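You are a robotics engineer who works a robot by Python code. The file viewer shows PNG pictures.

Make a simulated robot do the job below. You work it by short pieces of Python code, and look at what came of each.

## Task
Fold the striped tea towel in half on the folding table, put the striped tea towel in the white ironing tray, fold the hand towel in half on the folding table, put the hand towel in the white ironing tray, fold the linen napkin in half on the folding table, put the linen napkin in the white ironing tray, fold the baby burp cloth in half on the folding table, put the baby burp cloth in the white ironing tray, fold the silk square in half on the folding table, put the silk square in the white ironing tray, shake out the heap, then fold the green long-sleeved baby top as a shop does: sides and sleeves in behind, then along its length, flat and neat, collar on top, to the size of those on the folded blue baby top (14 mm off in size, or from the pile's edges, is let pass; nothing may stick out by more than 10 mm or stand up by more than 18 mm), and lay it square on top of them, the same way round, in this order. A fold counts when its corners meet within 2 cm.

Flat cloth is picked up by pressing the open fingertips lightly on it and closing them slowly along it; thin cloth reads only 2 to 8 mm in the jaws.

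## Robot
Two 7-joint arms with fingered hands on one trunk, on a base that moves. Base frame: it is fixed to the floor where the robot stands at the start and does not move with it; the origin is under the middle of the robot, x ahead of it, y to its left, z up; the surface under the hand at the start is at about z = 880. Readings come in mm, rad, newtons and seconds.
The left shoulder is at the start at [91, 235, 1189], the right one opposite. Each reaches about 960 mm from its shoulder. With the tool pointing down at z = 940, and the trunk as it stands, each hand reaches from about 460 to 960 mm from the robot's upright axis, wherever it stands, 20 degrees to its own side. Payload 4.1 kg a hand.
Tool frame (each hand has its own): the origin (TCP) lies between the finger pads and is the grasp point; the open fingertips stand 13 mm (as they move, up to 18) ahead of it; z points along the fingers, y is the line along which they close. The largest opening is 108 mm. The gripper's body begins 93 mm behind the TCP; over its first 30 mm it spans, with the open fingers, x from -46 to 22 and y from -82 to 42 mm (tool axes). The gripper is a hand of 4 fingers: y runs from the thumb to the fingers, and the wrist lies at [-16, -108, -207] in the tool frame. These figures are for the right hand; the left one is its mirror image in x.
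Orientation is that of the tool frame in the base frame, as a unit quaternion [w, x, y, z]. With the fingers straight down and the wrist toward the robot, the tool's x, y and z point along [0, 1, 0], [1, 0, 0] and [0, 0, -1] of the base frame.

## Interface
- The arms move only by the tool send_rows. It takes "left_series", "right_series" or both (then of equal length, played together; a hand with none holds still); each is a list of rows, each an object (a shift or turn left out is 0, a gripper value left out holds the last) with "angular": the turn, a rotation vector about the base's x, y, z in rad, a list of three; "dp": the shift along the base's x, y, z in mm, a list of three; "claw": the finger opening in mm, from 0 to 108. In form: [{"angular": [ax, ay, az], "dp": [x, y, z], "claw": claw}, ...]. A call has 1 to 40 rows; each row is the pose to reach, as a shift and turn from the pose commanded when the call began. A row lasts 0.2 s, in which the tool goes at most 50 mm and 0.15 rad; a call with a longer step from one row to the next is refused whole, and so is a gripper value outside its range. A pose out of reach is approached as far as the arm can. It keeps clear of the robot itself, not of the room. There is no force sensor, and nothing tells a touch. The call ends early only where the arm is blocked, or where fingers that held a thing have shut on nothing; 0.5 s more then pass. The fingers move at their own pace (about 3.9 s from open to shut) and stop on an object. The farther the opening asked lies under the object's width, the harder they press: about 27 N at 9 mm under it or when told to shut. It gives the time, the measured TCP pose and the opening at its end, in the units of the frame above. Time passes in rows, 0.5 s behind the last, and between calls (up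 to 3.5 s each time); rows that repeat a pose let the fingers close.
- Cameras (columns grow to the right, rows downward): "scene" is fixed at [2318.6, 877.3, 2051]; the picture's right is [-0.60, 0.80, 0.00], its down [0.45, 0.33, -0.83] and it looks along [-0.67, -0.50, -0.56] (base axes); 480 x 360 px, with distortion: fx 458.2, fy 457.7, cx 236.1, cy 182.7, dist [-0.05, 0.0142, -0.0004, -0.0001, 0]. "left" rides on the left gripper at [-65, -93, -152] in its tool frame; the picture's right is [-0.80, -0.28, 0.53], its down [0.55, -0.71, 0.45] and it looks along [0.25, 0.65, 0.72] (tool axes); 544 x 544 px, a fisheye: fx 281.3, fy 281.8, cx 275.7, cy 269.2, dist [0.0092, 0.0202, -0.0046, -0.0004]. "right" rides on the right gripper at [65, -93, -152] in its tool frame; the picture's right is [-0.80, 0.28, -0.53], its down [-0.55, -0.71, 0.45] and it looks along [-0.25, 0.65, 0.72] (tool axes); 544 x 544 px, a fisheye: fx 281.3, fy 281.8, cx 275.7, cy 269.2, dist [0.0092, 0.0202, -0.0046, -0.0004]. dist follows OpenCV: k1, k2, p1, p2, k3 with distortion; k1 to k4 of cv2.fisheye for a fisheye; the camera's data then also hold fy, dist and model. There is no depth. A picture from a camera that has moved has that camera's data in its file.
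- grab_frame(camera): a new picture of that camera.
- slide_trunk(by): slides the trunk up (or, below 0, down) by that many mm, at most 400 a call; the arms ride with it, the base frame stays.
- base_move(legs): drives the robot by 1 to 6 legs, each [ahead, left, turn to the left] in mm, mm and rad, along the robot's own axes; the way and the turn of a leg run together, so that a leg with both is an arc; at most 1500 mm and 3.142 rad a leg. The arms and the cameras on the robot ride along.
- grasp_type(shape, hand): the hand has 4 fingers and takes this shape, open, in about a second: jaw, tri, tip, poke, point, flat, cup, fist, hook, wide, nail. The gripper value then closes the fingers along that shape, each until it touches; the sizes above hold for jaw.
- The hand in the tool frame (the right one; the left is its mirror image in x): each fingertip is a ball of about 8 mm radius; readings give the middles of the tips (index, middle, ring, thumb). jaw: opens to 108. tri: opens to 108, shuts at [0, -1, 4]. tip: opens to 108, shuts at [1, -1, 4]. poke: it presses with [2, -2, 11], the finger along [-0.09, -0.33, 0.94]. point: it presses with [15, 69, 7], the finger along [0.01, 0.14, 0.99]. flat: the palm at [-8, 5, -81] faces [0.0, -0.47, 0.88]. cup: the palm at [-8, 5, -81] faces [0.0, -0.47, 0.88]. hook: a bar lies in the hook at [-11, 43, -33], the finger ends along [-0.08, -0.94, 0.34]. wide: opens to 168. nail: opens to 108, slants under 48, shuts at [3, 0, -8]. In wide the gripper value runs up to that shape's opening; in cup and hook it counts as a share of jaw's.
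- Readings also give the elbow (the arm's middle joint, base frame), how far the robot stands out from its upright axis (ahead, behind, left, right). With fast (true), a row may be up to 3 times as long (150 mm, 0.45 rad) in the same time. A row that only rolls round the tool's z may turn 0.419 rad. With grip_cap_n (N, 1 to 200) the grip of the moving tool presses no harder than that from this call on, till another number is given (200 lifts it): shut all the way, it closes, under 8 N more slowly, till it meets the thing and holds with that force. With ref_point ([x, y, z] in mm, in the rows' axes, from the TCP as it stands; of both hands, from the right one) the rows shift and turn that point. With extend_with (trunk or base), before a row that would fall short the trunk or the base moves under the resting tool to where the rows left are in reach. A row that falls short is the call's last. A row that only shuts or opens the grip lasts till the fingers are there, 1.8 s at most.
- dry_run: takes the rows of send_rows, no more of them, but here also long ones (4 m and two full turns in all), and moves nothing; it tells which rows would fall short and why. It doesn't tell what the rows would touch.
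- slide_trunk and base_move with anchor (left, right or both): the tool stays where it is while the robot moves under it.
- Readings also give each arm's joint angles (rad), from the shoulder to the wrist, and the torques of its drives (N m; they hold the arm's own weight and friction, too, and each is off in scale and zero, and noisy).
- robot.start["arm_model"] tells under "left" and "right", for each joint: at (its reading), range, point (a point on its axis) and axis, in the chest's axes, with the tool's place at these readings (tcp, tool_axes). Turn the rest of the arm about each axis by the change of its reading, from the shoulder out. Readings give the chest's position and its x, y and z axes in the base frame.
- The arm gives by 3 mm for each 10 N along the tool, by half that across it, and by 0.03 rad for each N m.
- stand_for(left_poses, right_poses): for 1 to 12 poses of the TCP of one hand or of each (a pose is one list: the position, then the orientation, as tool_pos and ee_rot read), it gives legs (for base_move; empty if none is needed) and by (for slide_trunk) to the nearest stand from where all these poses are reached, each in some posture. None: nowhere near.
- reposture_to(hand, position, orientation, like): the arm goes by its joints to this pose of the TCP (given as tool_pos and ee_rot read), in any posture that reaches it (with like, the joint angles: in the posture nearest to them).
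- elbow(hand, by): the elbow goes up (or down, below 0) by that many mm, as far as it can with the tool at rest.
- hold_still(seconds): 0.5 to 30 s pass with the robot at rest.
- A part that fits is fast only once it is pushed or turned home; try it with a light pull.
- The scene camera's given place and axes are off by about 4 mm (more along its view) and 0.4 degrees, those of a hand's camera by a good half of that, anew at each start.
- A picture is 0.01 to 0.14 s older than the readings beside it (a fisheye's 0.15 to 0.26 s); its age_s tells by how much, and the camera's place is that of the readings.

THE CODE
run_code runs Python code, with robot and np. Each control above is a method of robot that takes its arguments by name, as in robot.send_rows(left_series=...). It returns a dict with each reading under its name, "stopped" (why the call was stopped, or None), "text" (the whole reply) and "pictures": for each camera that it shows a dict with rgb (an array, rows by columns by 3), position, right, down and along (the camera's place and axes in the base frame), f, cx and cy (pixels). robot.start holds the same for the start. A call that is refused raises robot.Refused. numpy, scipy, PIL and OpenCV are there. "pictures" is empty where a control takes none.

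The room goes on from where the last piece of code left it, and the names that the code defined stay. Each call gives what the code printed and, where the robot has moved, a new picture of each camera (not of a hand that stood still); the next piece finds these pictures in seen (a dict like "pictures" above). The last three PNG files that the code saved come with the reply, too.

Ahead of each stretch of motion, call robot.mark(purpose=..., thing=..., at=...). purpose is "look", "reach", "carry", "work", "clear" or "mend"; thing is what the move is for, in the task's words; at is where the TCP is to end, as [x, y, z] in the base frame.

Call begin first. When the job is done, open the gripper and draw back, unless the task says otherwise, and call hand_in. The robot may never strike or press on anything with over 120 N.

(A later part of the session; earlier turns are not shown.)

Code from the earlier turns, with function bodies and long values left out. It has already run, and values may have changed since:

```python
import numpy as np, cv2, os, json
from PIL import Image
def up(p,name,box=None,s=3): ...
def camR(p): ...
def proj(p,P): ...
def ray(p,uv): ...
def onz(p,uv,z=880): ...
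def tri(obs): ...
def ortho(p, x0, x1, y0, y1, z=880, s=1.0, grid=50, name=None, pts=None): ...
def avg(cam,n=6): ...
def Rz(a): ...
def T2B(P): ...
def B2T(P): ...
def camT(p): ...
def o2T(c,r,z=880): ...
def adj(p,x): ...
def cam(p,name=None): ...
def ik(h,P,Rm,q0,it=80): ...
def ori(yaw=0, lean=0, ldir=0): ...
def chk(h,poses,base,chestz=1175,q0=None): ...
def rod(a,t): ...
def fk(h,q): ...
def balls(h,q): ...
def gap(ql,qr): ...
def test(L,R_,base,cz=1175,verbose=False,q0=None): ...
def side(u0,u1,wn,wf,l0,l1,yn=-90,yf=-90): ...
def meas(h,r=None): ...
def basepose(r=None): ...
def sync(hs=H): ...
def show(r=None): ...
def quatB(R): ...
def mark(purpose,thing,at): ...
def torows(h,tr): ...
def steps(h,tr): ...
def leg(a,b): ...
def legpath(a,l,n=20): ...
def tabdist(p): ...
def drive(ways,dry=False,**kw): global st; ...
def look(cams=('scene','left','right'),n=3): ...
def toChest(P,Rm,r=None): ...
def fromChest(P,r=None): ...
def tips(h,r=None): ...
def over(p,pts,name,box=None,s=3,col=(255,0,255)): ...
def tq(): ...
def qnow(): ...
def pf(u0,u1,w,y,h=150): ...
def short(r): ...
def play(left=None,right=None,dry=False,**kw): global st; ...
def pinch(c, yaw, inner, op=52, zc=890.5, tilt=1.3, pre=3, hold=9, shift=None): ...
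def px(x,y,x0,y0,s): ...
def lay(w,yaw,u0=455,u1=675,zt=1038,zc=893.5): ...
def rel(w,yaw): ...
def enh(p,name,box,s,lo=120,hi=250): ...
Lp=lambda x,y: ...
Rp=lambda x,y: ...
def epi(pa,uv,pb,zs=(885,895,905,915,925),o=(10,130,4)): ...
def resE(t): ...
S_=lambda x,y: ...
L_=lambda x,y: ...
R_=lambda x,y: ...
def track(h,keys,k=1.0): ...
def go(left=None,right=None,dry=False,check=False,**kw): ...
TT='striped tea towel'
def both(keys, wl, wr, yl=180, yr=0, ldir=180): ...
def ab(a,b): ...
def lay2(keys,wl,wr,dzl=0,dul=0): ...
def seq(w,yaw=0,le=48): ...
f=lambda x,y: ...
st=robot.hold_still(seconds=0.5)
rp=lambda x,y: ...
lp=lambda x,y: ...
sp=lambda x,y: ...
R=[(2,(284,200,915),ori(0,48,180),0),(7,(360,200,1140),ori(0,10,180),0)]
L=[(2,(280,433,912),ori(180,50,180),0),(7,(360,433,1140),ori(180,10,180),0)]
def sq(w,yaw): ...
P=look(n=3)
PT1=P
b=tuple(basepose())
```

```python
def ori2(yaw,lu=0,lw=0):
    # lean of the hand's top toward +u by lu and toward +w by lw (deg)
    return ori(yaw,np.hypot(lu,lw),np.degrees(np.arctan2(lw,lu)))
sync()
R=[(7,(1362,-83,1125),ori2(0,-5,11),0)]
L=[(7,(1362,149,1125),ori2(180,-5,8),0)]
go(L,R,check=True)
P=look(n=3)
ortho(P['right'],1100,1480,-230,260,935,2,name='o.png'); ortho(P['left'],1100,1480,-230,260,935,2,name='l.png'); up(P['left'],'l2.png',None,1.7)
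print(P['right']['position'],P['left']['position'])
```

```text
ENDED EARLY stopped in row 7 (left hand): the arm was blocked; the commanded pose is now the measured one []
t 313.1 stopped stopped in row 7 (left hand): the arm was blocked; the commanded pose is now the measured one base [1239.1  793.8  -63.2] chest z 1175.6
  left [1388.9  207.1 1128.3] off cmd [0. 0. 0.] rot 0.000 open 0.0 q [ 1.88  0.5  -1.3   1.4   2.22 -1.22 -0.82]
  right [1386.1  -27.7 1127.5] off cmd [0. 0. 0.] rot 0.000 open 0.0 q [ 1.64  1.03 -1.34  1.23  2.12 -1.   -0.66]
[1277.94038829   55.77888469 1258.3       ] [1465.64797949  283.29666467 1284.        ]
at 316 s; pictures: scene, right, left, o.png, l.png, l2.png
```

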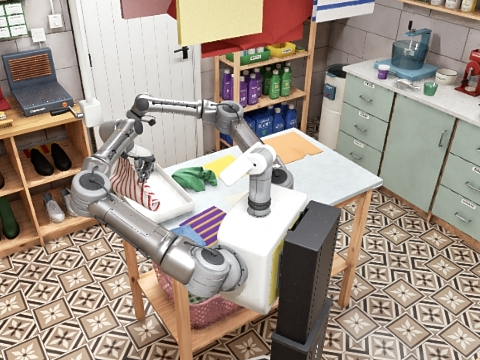

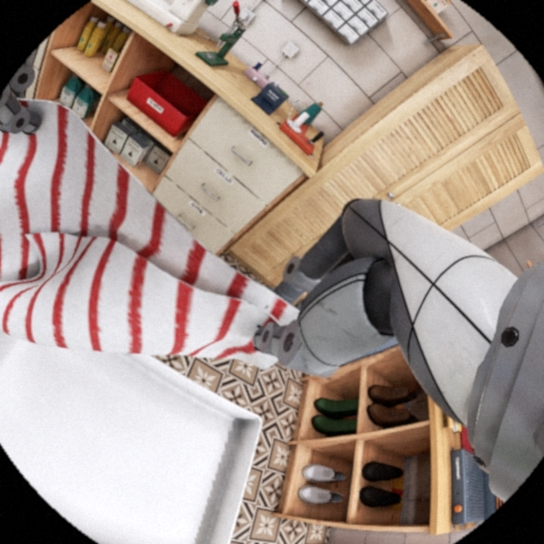

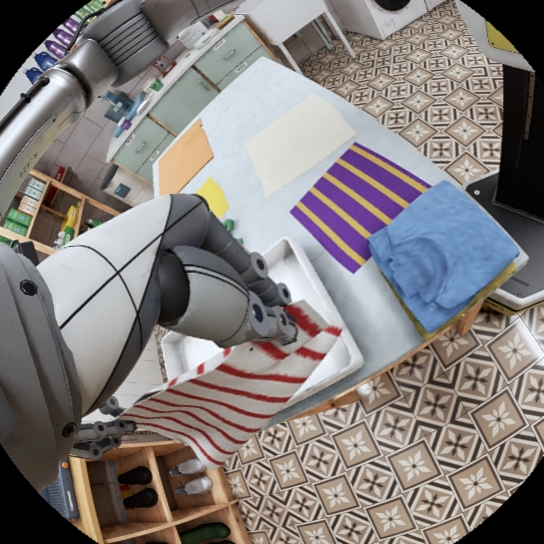

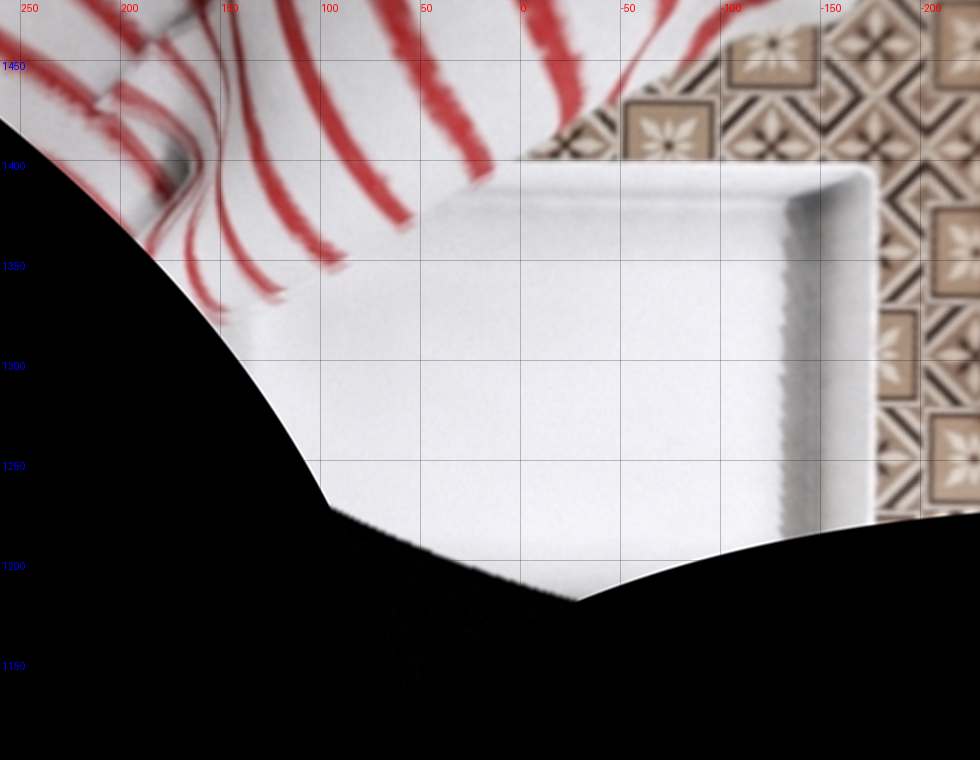

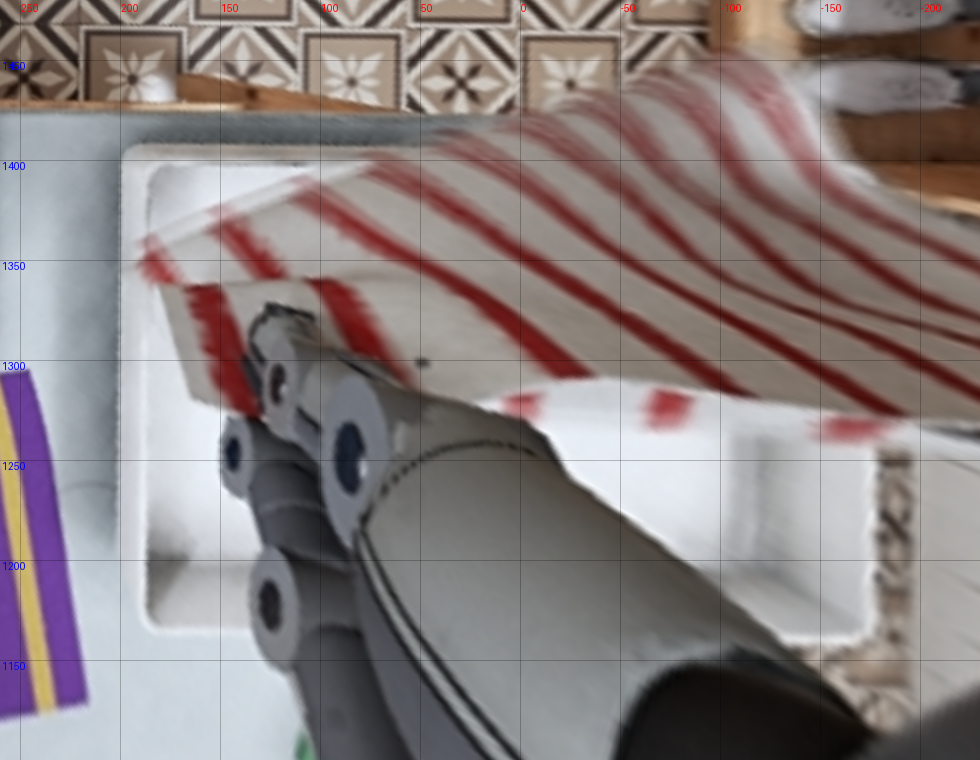

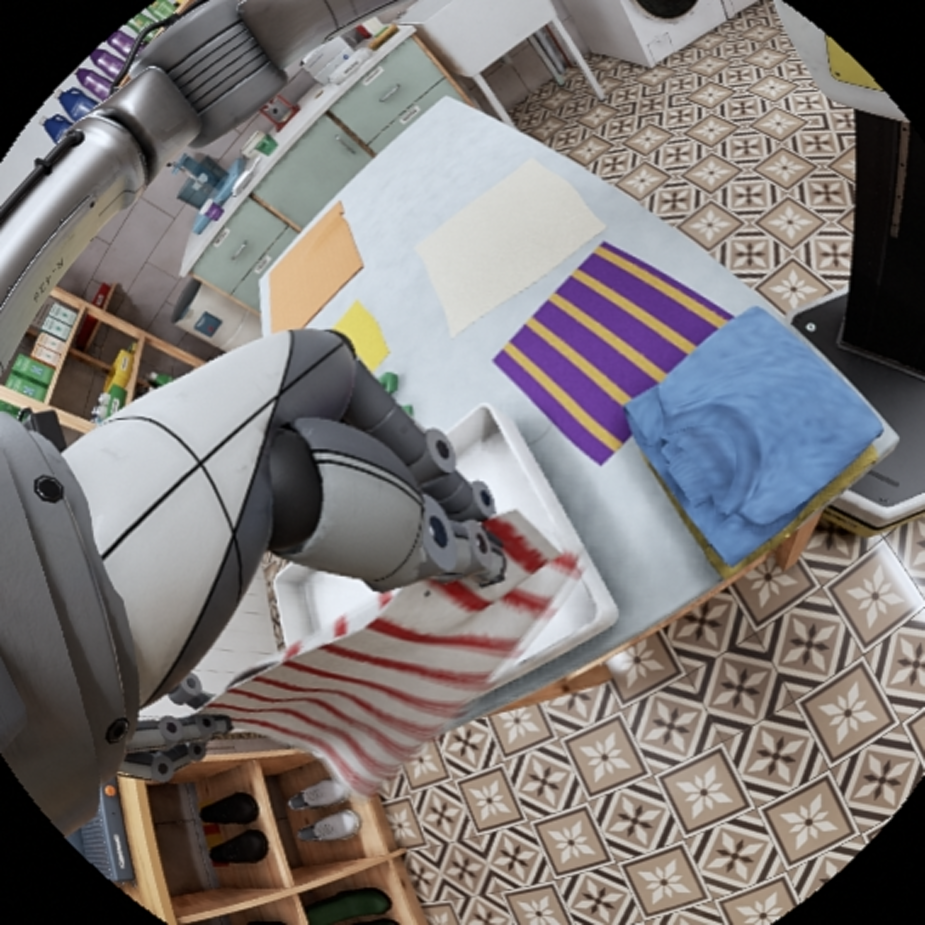

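```python
print(st['text'][:1800])
enh(P['right'],'r.png',(0,60,340,400),3.2,20,250); enh(P['scene'],'s.png',(60,80,240,260),6,10,255)
```

```text
time_s: 313.1
left_tool_pos: [1382.8, -244.3, 1128.3]
left_ee_rot: [-0.001, -0.574, 0.816, -0.072]
left_opening: 0.0
left_shape: jaw
left_fingertips: [[-8.7, 5.2, 5.0], [5.9, 5.0, 6.5], [27.8, -0.8, 0.4], [-1.0, -6.4, 4.9]]
left_joint angles: [1.876, 0.497, -1.295, 1.405, 2.222, -1.215, -0.822]
left_joint torques: [17.45, 6.95, 12.68, -5.45, -0.16, 0.3, 0.04]
left_elbow: [1730.0, -51.0, 1334.0]
right_tool_pos: [1305.7, -466.1, 1127.5]
right_ee_rot: [0.085, 0.813, 0.576, -0.015]
right_opening: 0.0
right_shape: jaw
right_fingertips: [[9.0, 3.9, 4.5], [-15.5, 4.1, 6.5], [-28.0, -1.1, 0.2], [1.3, -9.0, 3.5]]
right_joint angles: [1.642, 1.033, -1.337, 1.225, 2.121, -0.995, -0.66]
right_joint torques: [19.18, 6.47, 10.4, -3.31, -1.02, 0.69, -0.01]
right_elbow: [1044.0, -96.0, 1295.0]
left joints allow a turn about the tool's z of: [1.047, -2.443]
right joints allow a turn about the tool's z of: [1.745, -0.524]
trunk travel left (down, up): [-682.0, 258.0]
robot x, y, heading: [1426.9, 359.6, -1.426]
stands out: [850.0, 290.0, 320.0, 520.0]
chest position: [1426.9, 355.6, 1175.6]
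chest axes: [[0.1481, -0.989, -0.0045], [0.989, 0.1481, 0.0012], [-0.0005, -0.0047, 1.0]]
stopped in row 7 (left hand): the arm was blocked; the commanded pose is now the measured one
at 316 s; pictures: r.png, s.png
```

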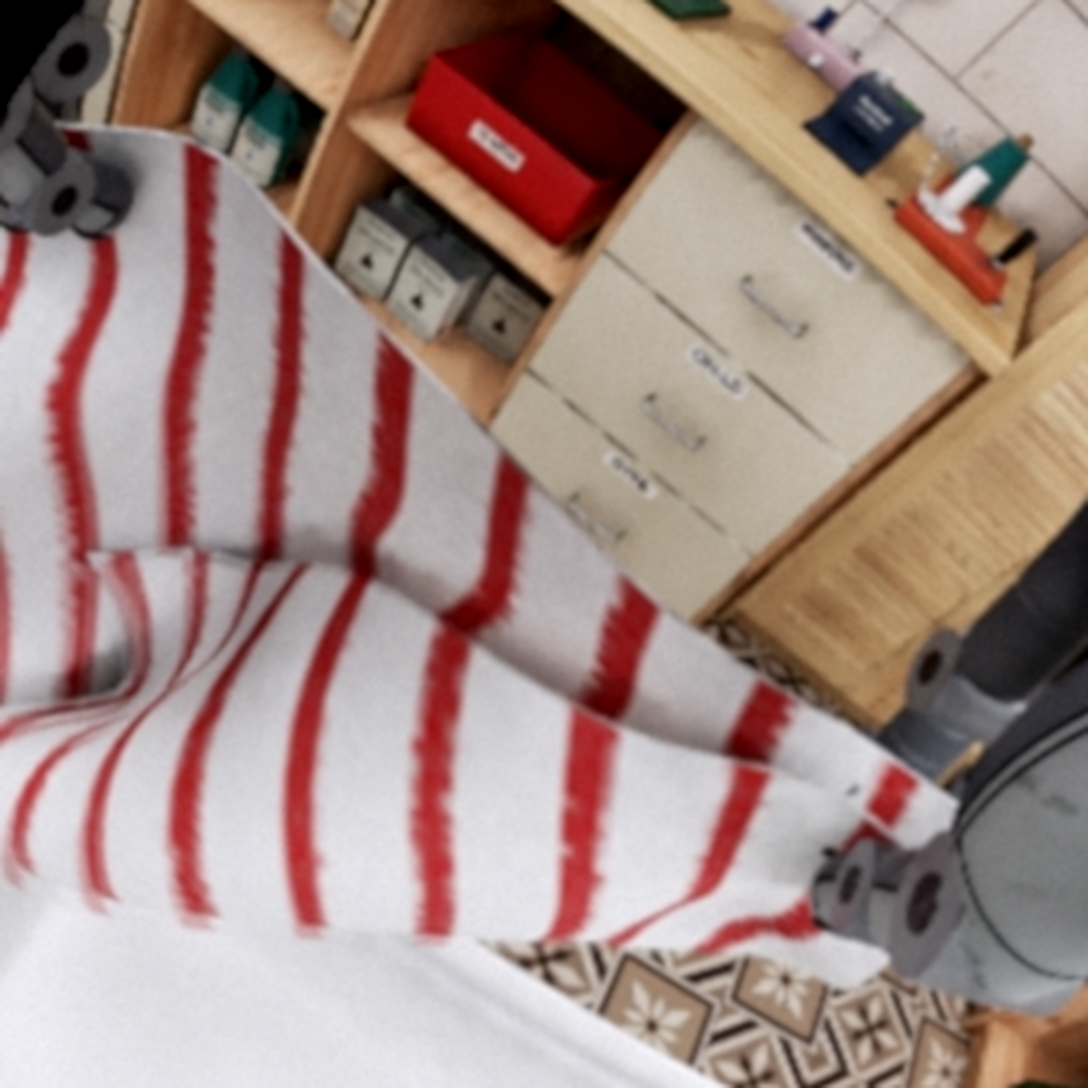

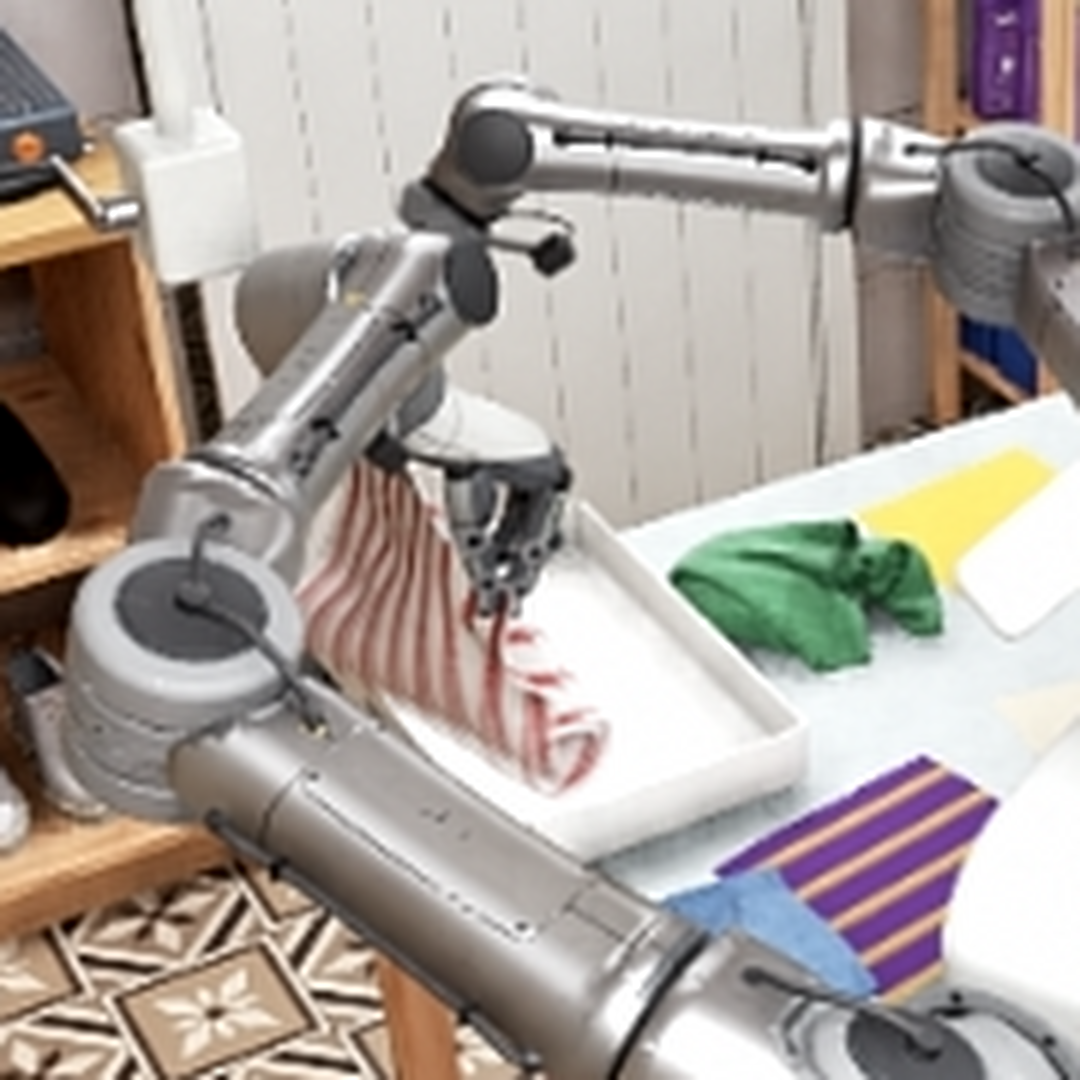

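```python
ims=[]
for i in range(3):
    st=robot.hold_still(seconds=0.5)
    Q=look(('right','left','scene'),1)
    ims.append(np.hstack([cv2.resize(Q['right']['rgb'][60:420,0:340],None,fx=1.3,fy=1.3),cv2.resize(Q['left']['rgb'][184:544,90:430],None,fx=1.3,fy=1.3),cv2.resize(Q['scene']['rgb'][140:230,95:180],None,fx=5.2,fy=5.2,interpolation=cv2.INTER_CUBIC)]))
    print(st['time_s'],st['left_joint torques'],st['right_joint torques'])
Image.fromarray(np.vstack(ims)).save('o.png')
```

```text
317.3 [16.98, 7.01, 12.51, -6.35, -0.02, 0.2, -0.01] [18.5, 6.25, 10.78, -2.84, -0.84, 0.62, -0.04]
317.8 [17.07, 7.28, 12.63, -6.64, -0.05, 0.26, 0.0] [18.64, 6.03, 10.79, -3.21, -0.72, 0.71, 0.01]
318.3 [16.86, 7.13, 12.5, -6.51, 0.0, 0.22, -0.02] [18.92, 5.73, 10.76, -2.98, -0.81, 0.63, 0.03]
at 318 s; pictures: scene, o.png
```

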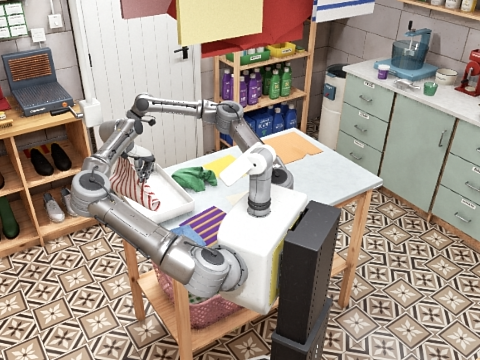

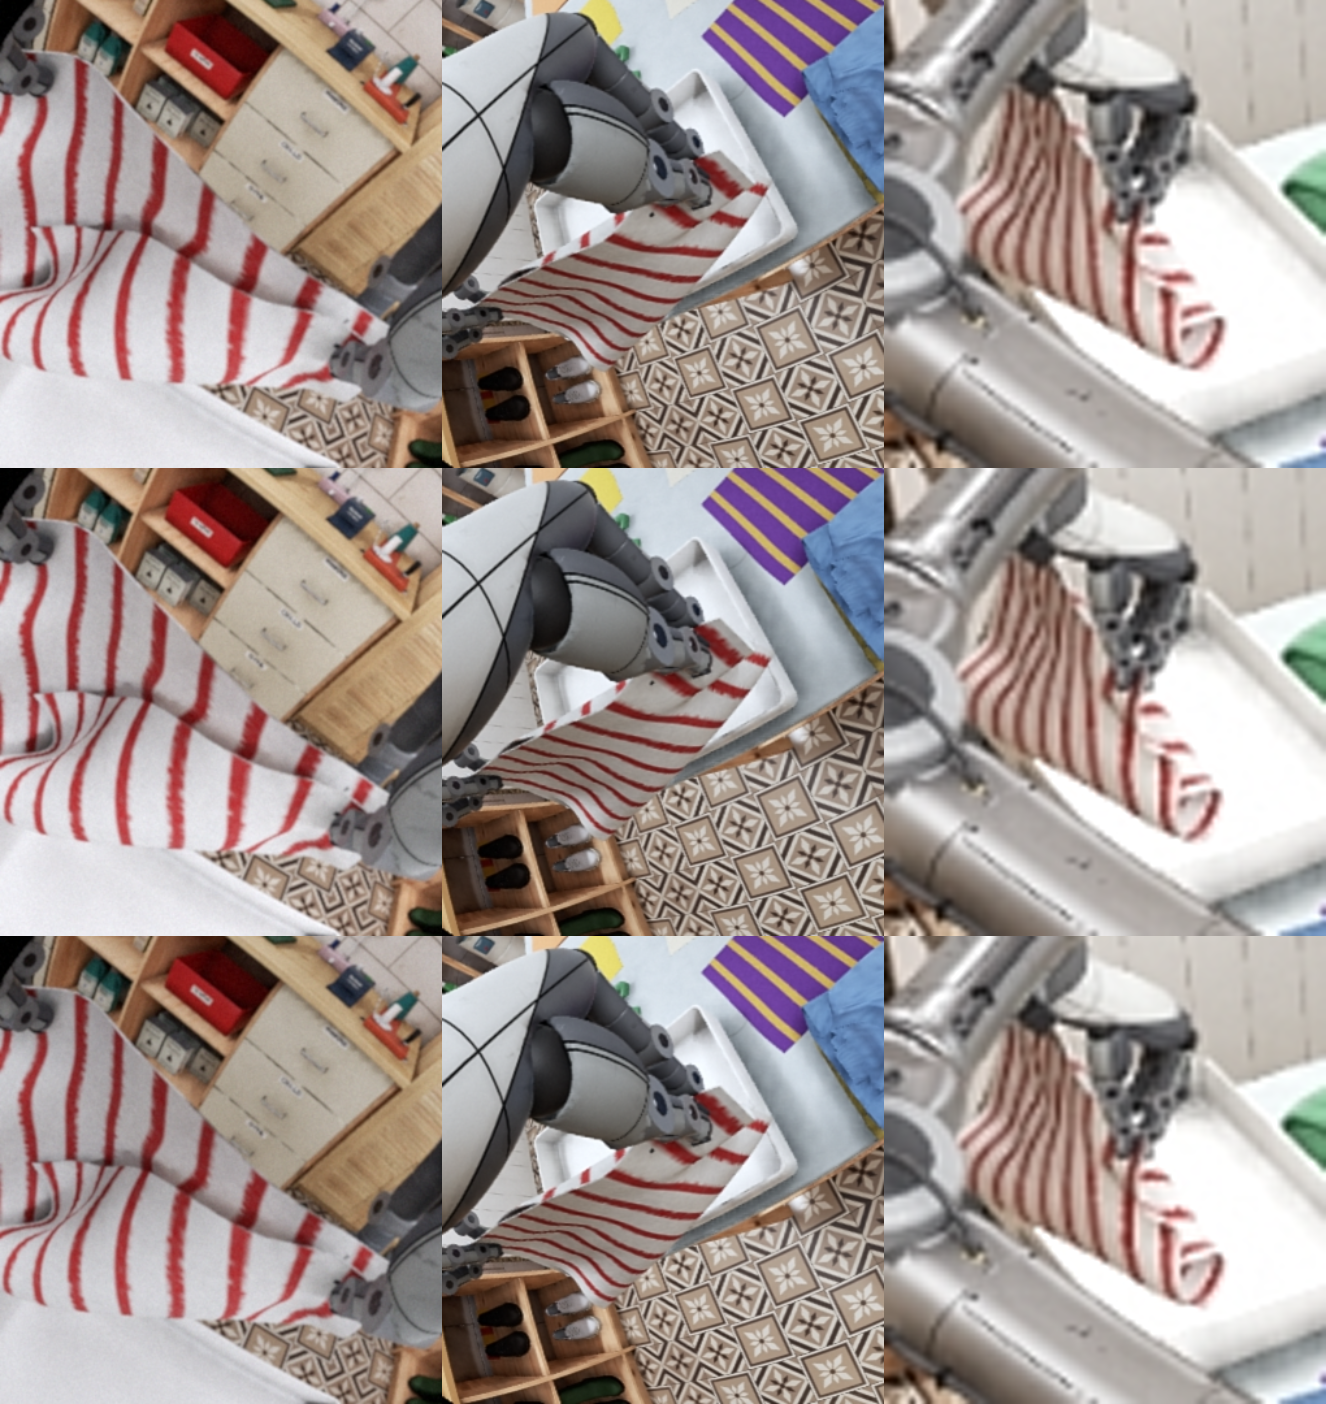

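```python
P=look(n=3); Lc=P['left'];Rc=P['right'];S=P['scene']
for z in (925,935,945):
    a=ortho(PT1['right'],1330,1430,120,230,z,3,grid=20); b=ortho(Lc,1330,1430,120,230,z,3,grid=20); c=ortho(Rc,1330,1430,-220,-110,z,3,grid=20); d=ortho(PT1['right'],1330,1430,-220,-110,z,3,grid=20)
    row=np.hstack([a,b,c,d]); im=row if z==925 else np.vstack([im,row])
Image.fromarray(im).save('o.png')
enh(S,'s.png',(95,140,200,235),10,60,255); enh(Rc,'r.png',(0,180,200,380),5,60,250)
```

```text
at 318 s; pictures: o.png, s.png, r.png
```

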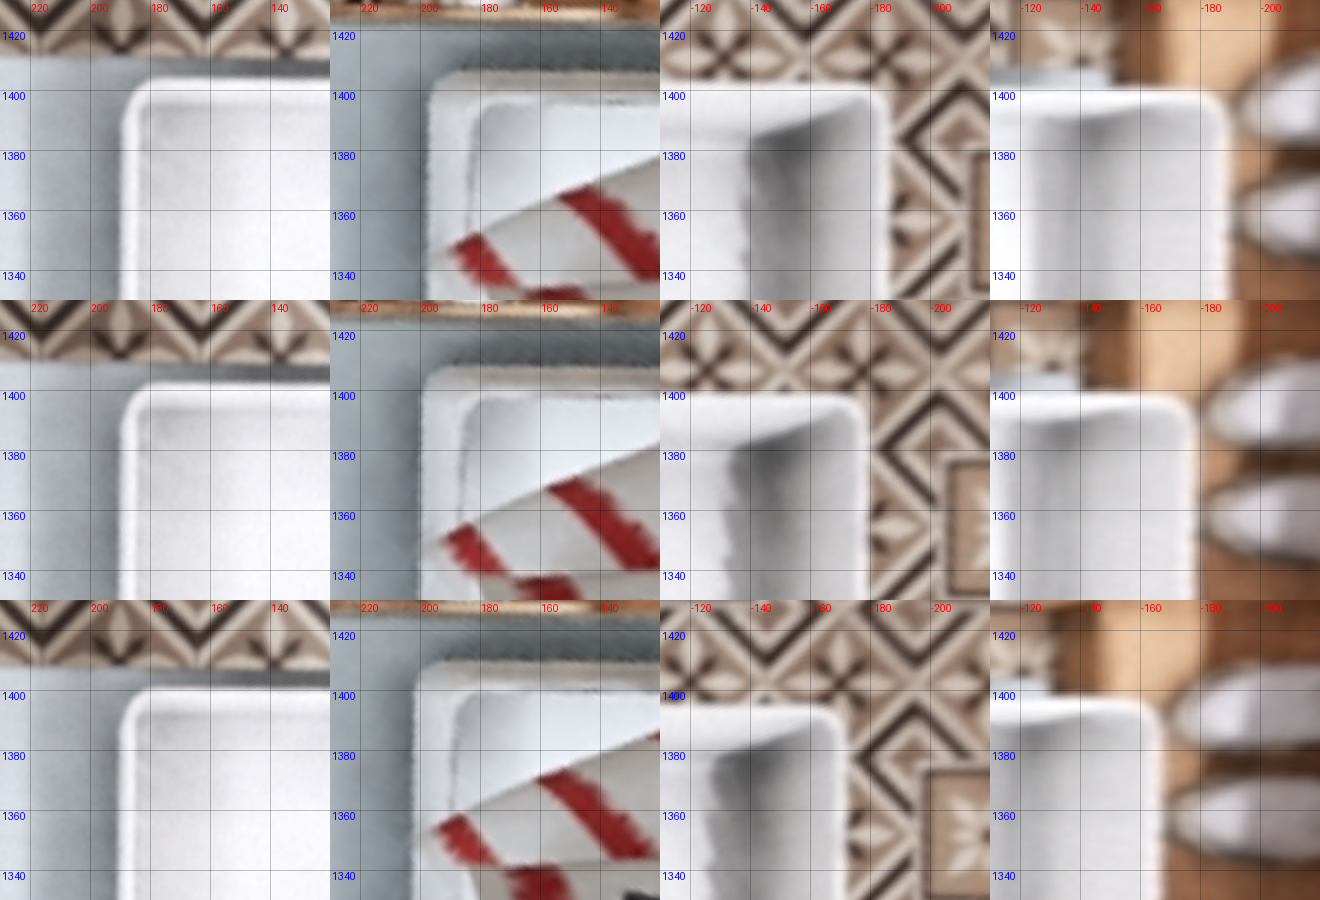

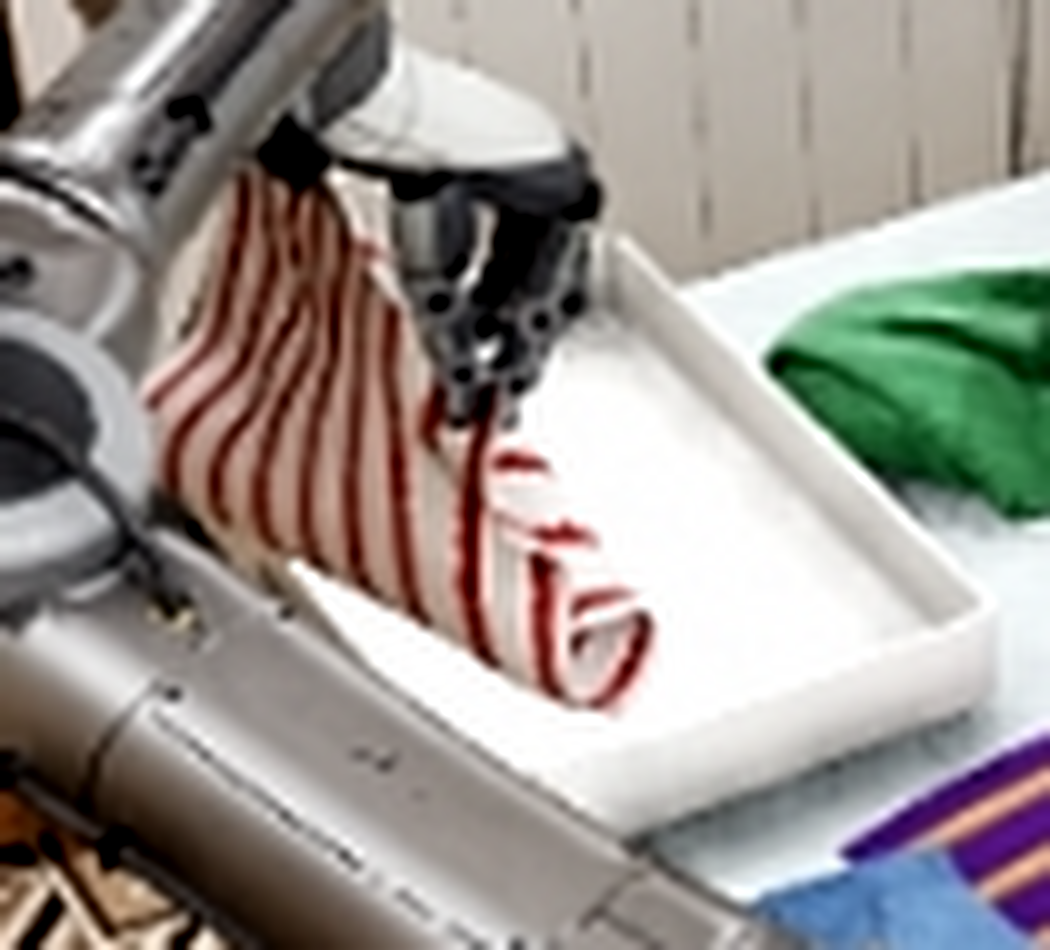

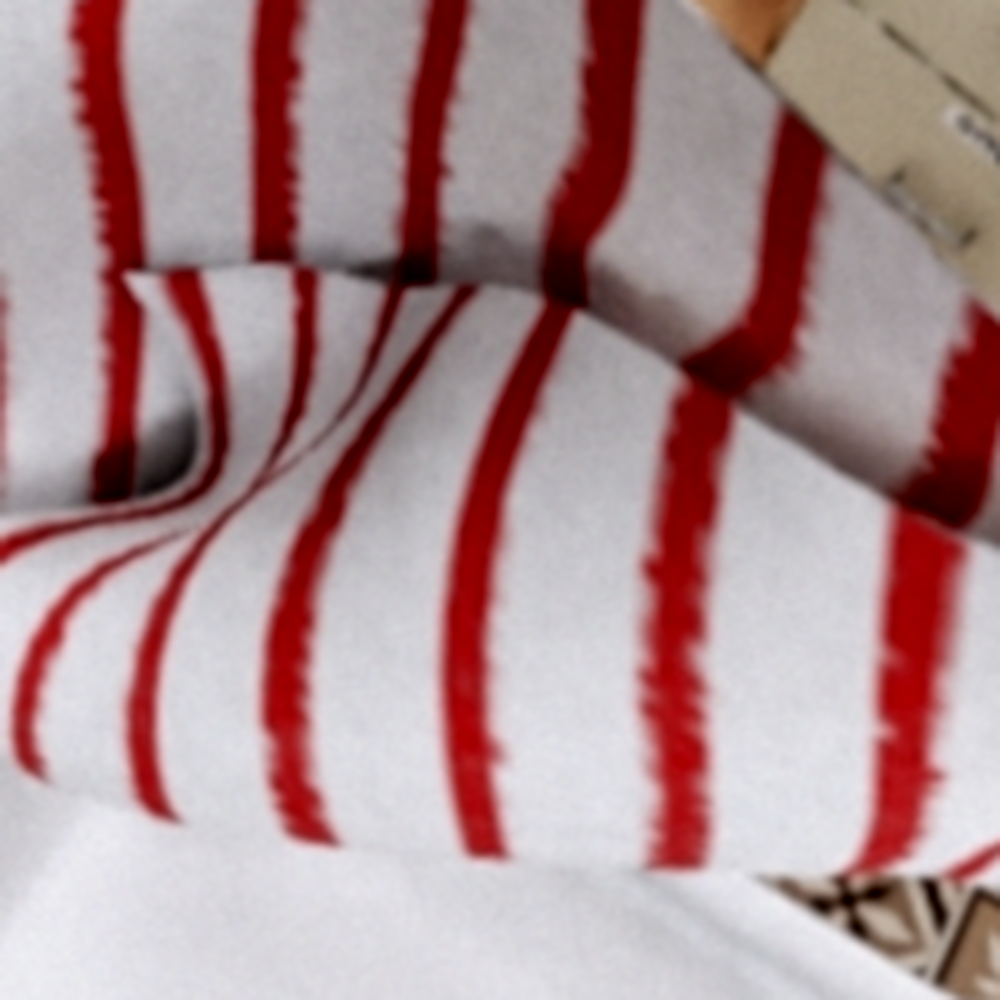

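```python
sync()
mark('mend',TT,(1440,140,1240))
R=[(4,(1390,-15,1215),None,0),(8,(1440,140,1240),ori(0,8,180),0)]
L=[(4,(1393,212,1215),None,0),(8,(1443,367,1240),ori(180,8,180),0)]
go(L,R,check=True)
if not st['stopped']:
    mark('mend',TT,(330,200,1240))
    drive([(170,850,-60)])
P=look(n=2); enh(P['scene'],'s.png',(280,60,420,210),7,10,255)
```

```text
t 322.0 stopped None base [1239.2  793.8  -63.2] chest z 1175.1
  left [1444.4  367.9 1241.4] off cmd [1.4 0.9 1.4] rot 0.007 open 0.0 q [ 2.    0.88 -1.18  1.8   2.44 -1.33 -0.61]
  right [1441.5  141.9 1240.1] off cmd [1.5 1.9 0.1] rot 0.008 open 0.0 q [ 1.87  1.13 -1.34  1.65  2.13 -0.98 -0.17]
leg [-5.5799e+02 -9.1389e+02  6.0000e-02] least distance to the table 322.0
t 328.2 stopped None base [177.8 863.3 -60.7] chest z 1175.1
  left [ 395.9  443.9 1241.3] off cmd [0. 0. 0.] rot 0.000 open 0.0 q [ 2.    0.88 -1.18  1.8   2.45 -1.33 -0.61]
  right [ 400.9  217.8 1240.5] off cmd [0. 0. 0.] rot 0.000 open 0.0 q [ 1.87  1.13 -1.34  1.65  2.13 -0.98 -0.17]
at 330 s; pictures: scene, right, left, s.png
```

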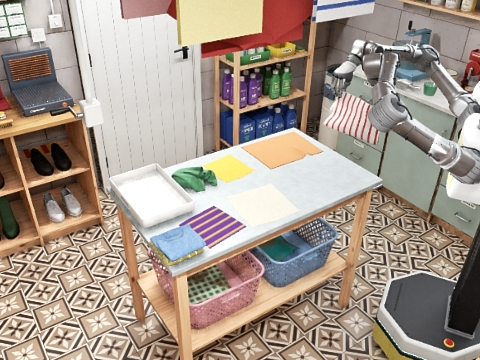

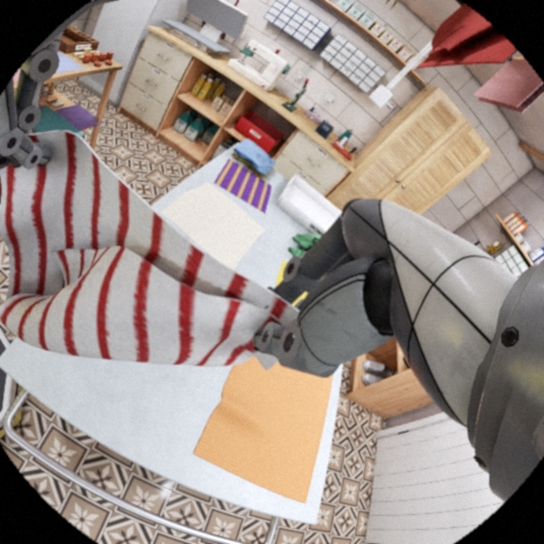

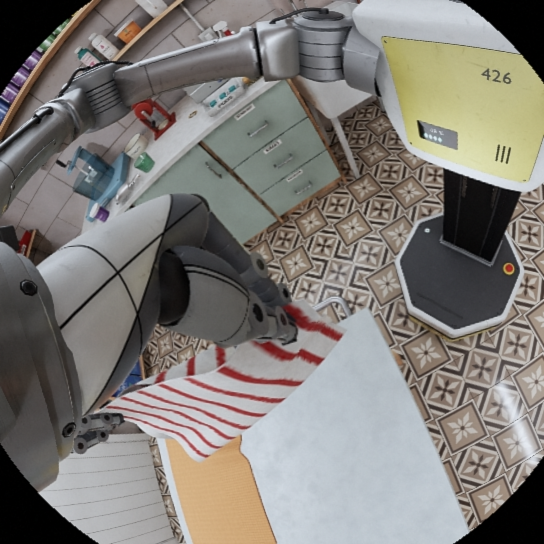

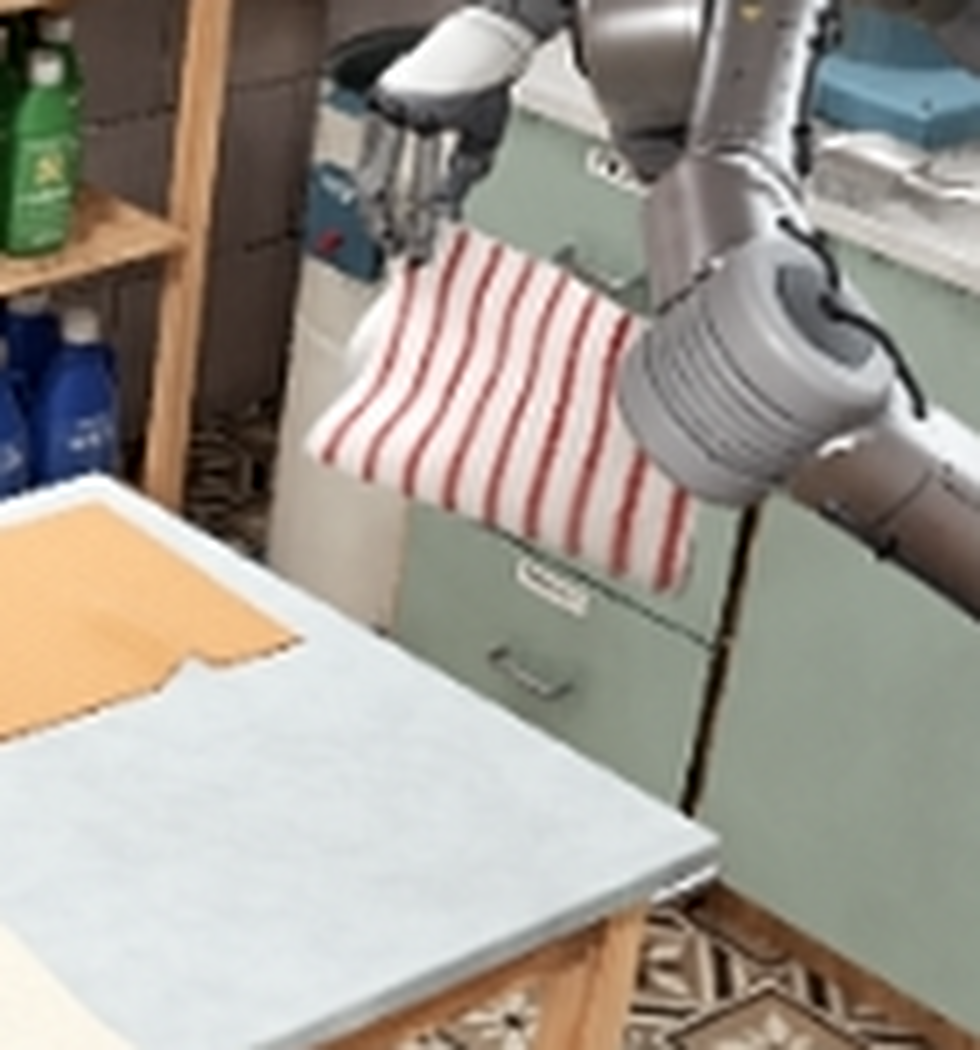

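```python
print('corner',onz(P['left'],(369.5,308.5),880).round(), 'edge',onz(P['right'],np.array([(100,420),(200,480),(317,521)],float),880).round())
sync()
mark('mend',TT,(272,205,886))
R=[(5,(455,205,1110),ori(0,8,180),0),(2,(440,205,1060),ori(0,10,180),0),(6,(300,205,915),ori(0,42,180),0),(2,(272,205,886),ori(0,52,180),0)]
L=[(5,(455,431,1130),ori(180,8,180),0),(2,(440,431,1080),ori(180,10,180),0),(6,(298,431,925),ori(180,42,180),0),(2,(270,431,900),ori(180,52,180),0)]
r=go(L,R,check=True)
if r:
    P=look(n=2); enh(P['right'],'r.png',(0,100,330,400),3.4,10,230); enh(P['left'],'l.png',(60,230,450,544),2.8,20,250); tq()
```

```text
corner [308. 479. 880.] edge [[ 334.  283.  880.]
 [ 320.   91.  880.]
 [ 305. -185.  880.]]
t 334.1 stopped None base [177.8 863.3 -60.7] chest z 1174.1
  left [269.2 430.2 900.2] off cmd [-0.8 -0.8  0.2] rot 0.005 open 0.0 q [ 1.97  0.05 -1.73  1.81  1.75 -1.23 -0.04]
  right [271.3 204.6 886.4] off cmd [-0.7 -0.4  0.4] rot 0.002 open 0.0 q [ 0.33  1.   -0.36  1.74  2.48 -0.64 -1.4 ]
torques [13.07, 7.57, 10.92, -5.02, -0.59, -0.44, -0.07] [10.9, 11.84, 11.08, 5.41, 0.81, 0.09, 0.07]
tips [[-10.5, 5.9, 5.3], [5.1, 7.0, 6.9], [26.8, -3.9, -0.8], [-2.7, -3.1, 3.8]] [[8.8, 2.1, 5.1], [-14.3, 4.1, 6.0], [-28.0, -1.1, 0.2], [1.4, -10.6, 3.0]]
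at 334 s; pictures: scene, right, left, r.png, l.png
```

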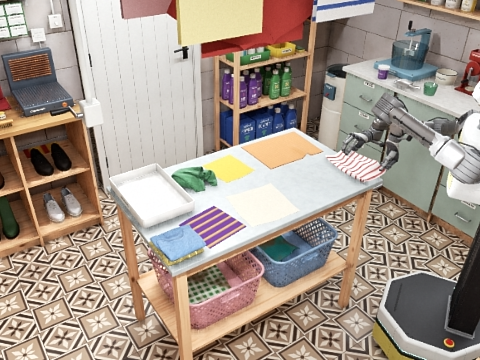

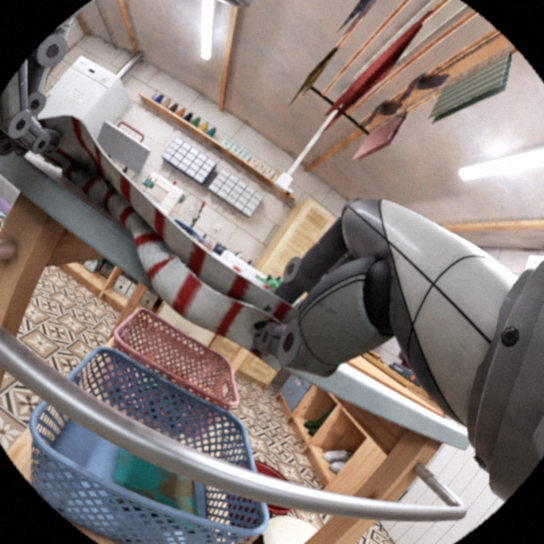

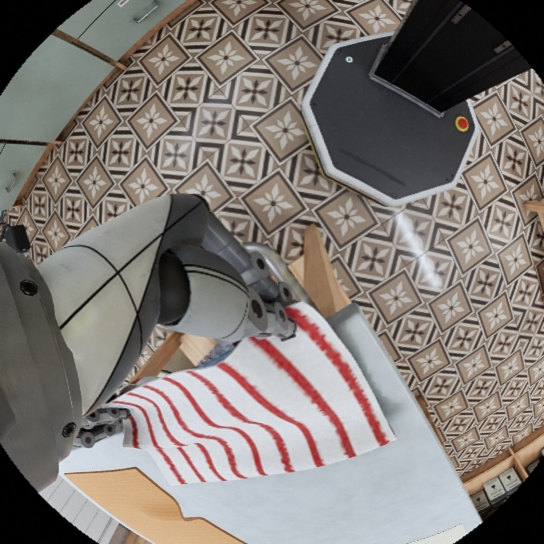

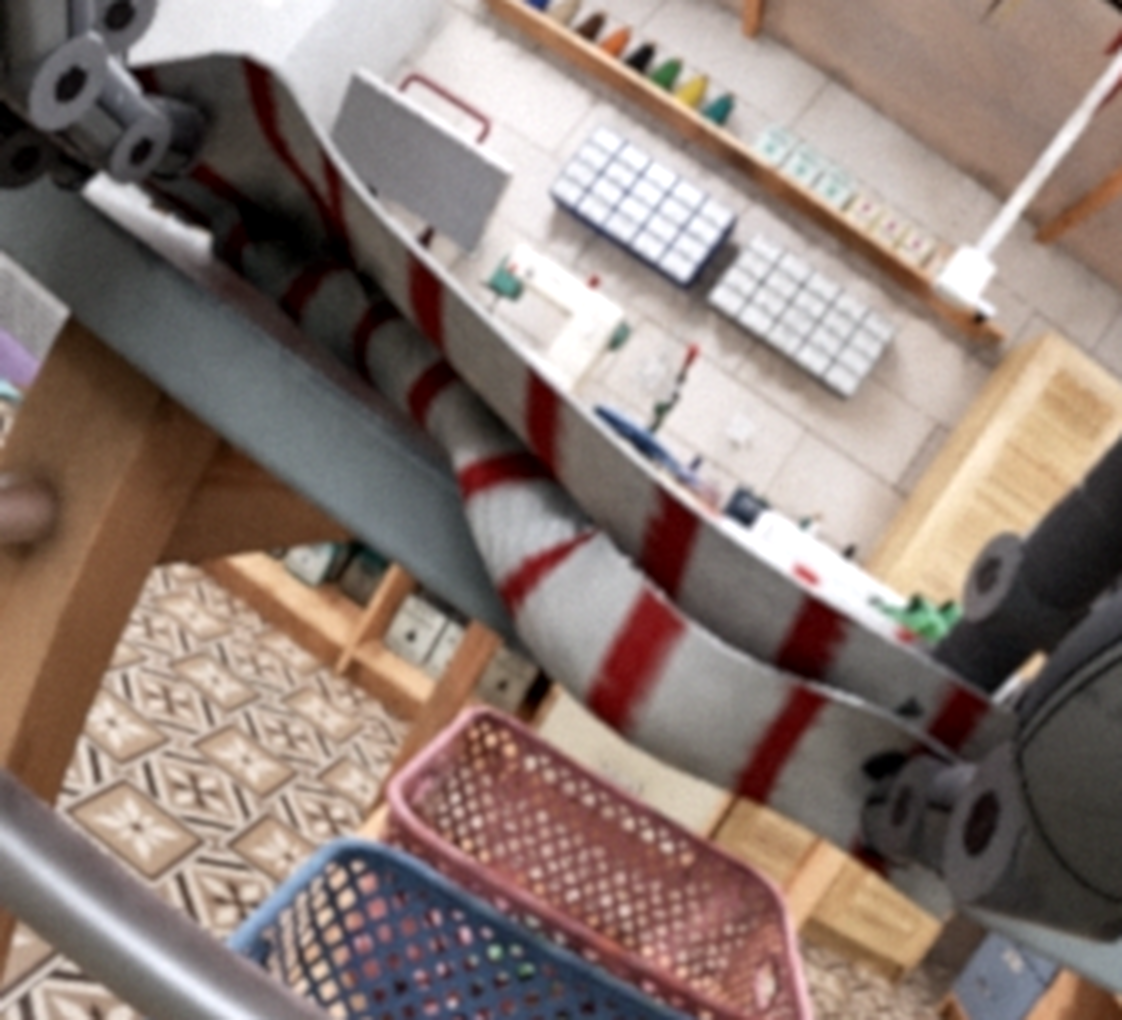

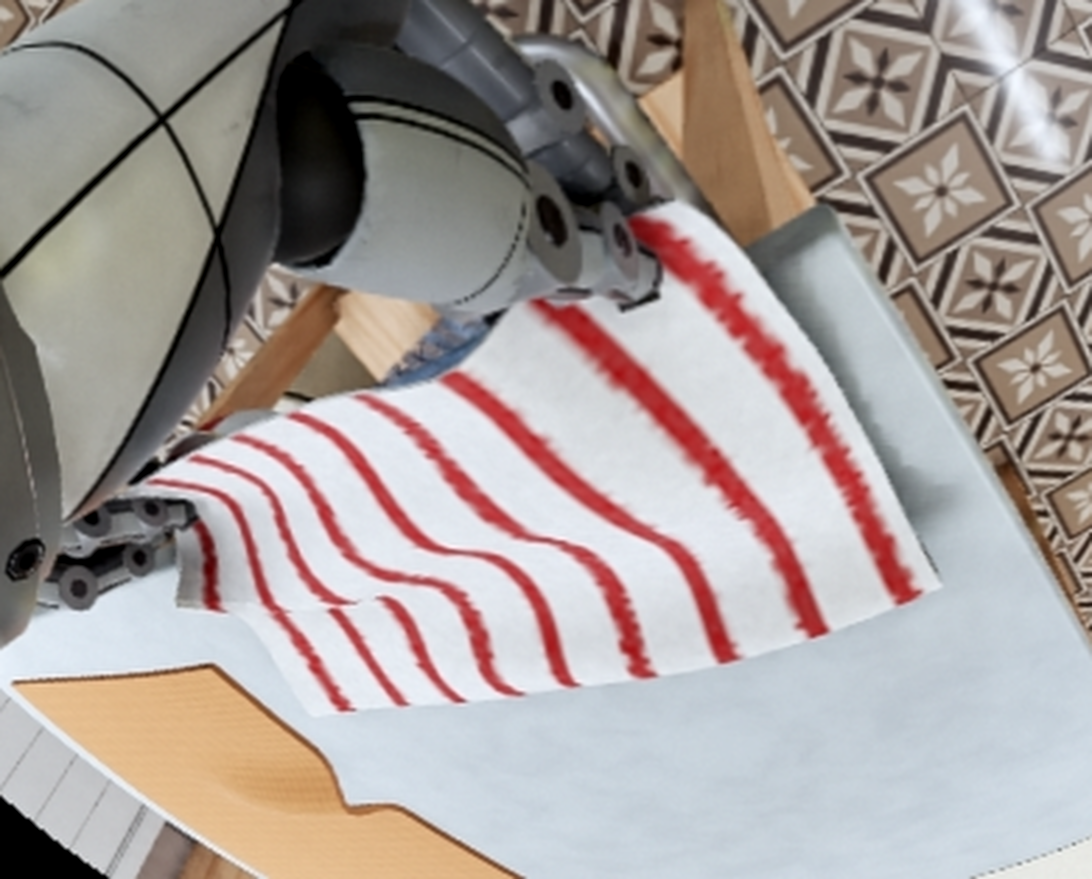

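```python
go(None,[(1,None,None,26),(4,None,None,26)])
P=look(n=2); enh(P['right'],'r.png',(100,180,360,420),4.2,10,230); enh(P['left'],'l.png',(60,330,260,520),5,20,250); tq(); print(tips('right').round())
```

```text
t 337.0 stopped None base [177.9 863.4 -60.7] chest z 1174.1
  left [269.1 430.2 900.2] off cmd [-0.9 -0.8  0.2] rot 0.005 open 0.0 q [ 1.97  0.05 -1.73  1.81  1.75 -1.23 -0.04]
  right [270.7 204.6 885.3] off cmd [-1.3 -0.4 -0.7] rot 0.002 open 28.3 q [ 0.32  1.   -0.35  1.73  2.48 -0.65 -1.41]
torques [13.81, 8.02, 10.78, -4.75, -0.83, -0.33, -0.06] [11.11, 11.6, 11.16, 5.34, 0.84, 0.06, -0.01]
tips [[-10.5, 5.9, 5.3], [5.1, 7.0, 6.9], [27.6, -5.8, -2.4], [-2.7, -3.1, 3.8]] [[8.3, 19.2, 4.0], [-10.0, 20.9, 3.9], [-28.6, 21.6, -0.1], [-1.1, -21.4, 3.0]]
[[286. 213. 898.]
 [287. 195. 899.]
 [284. 176. 902.]
 [260. 203. 867.]]
at 337 s; pictures: scene, right, r.png, l.png
```

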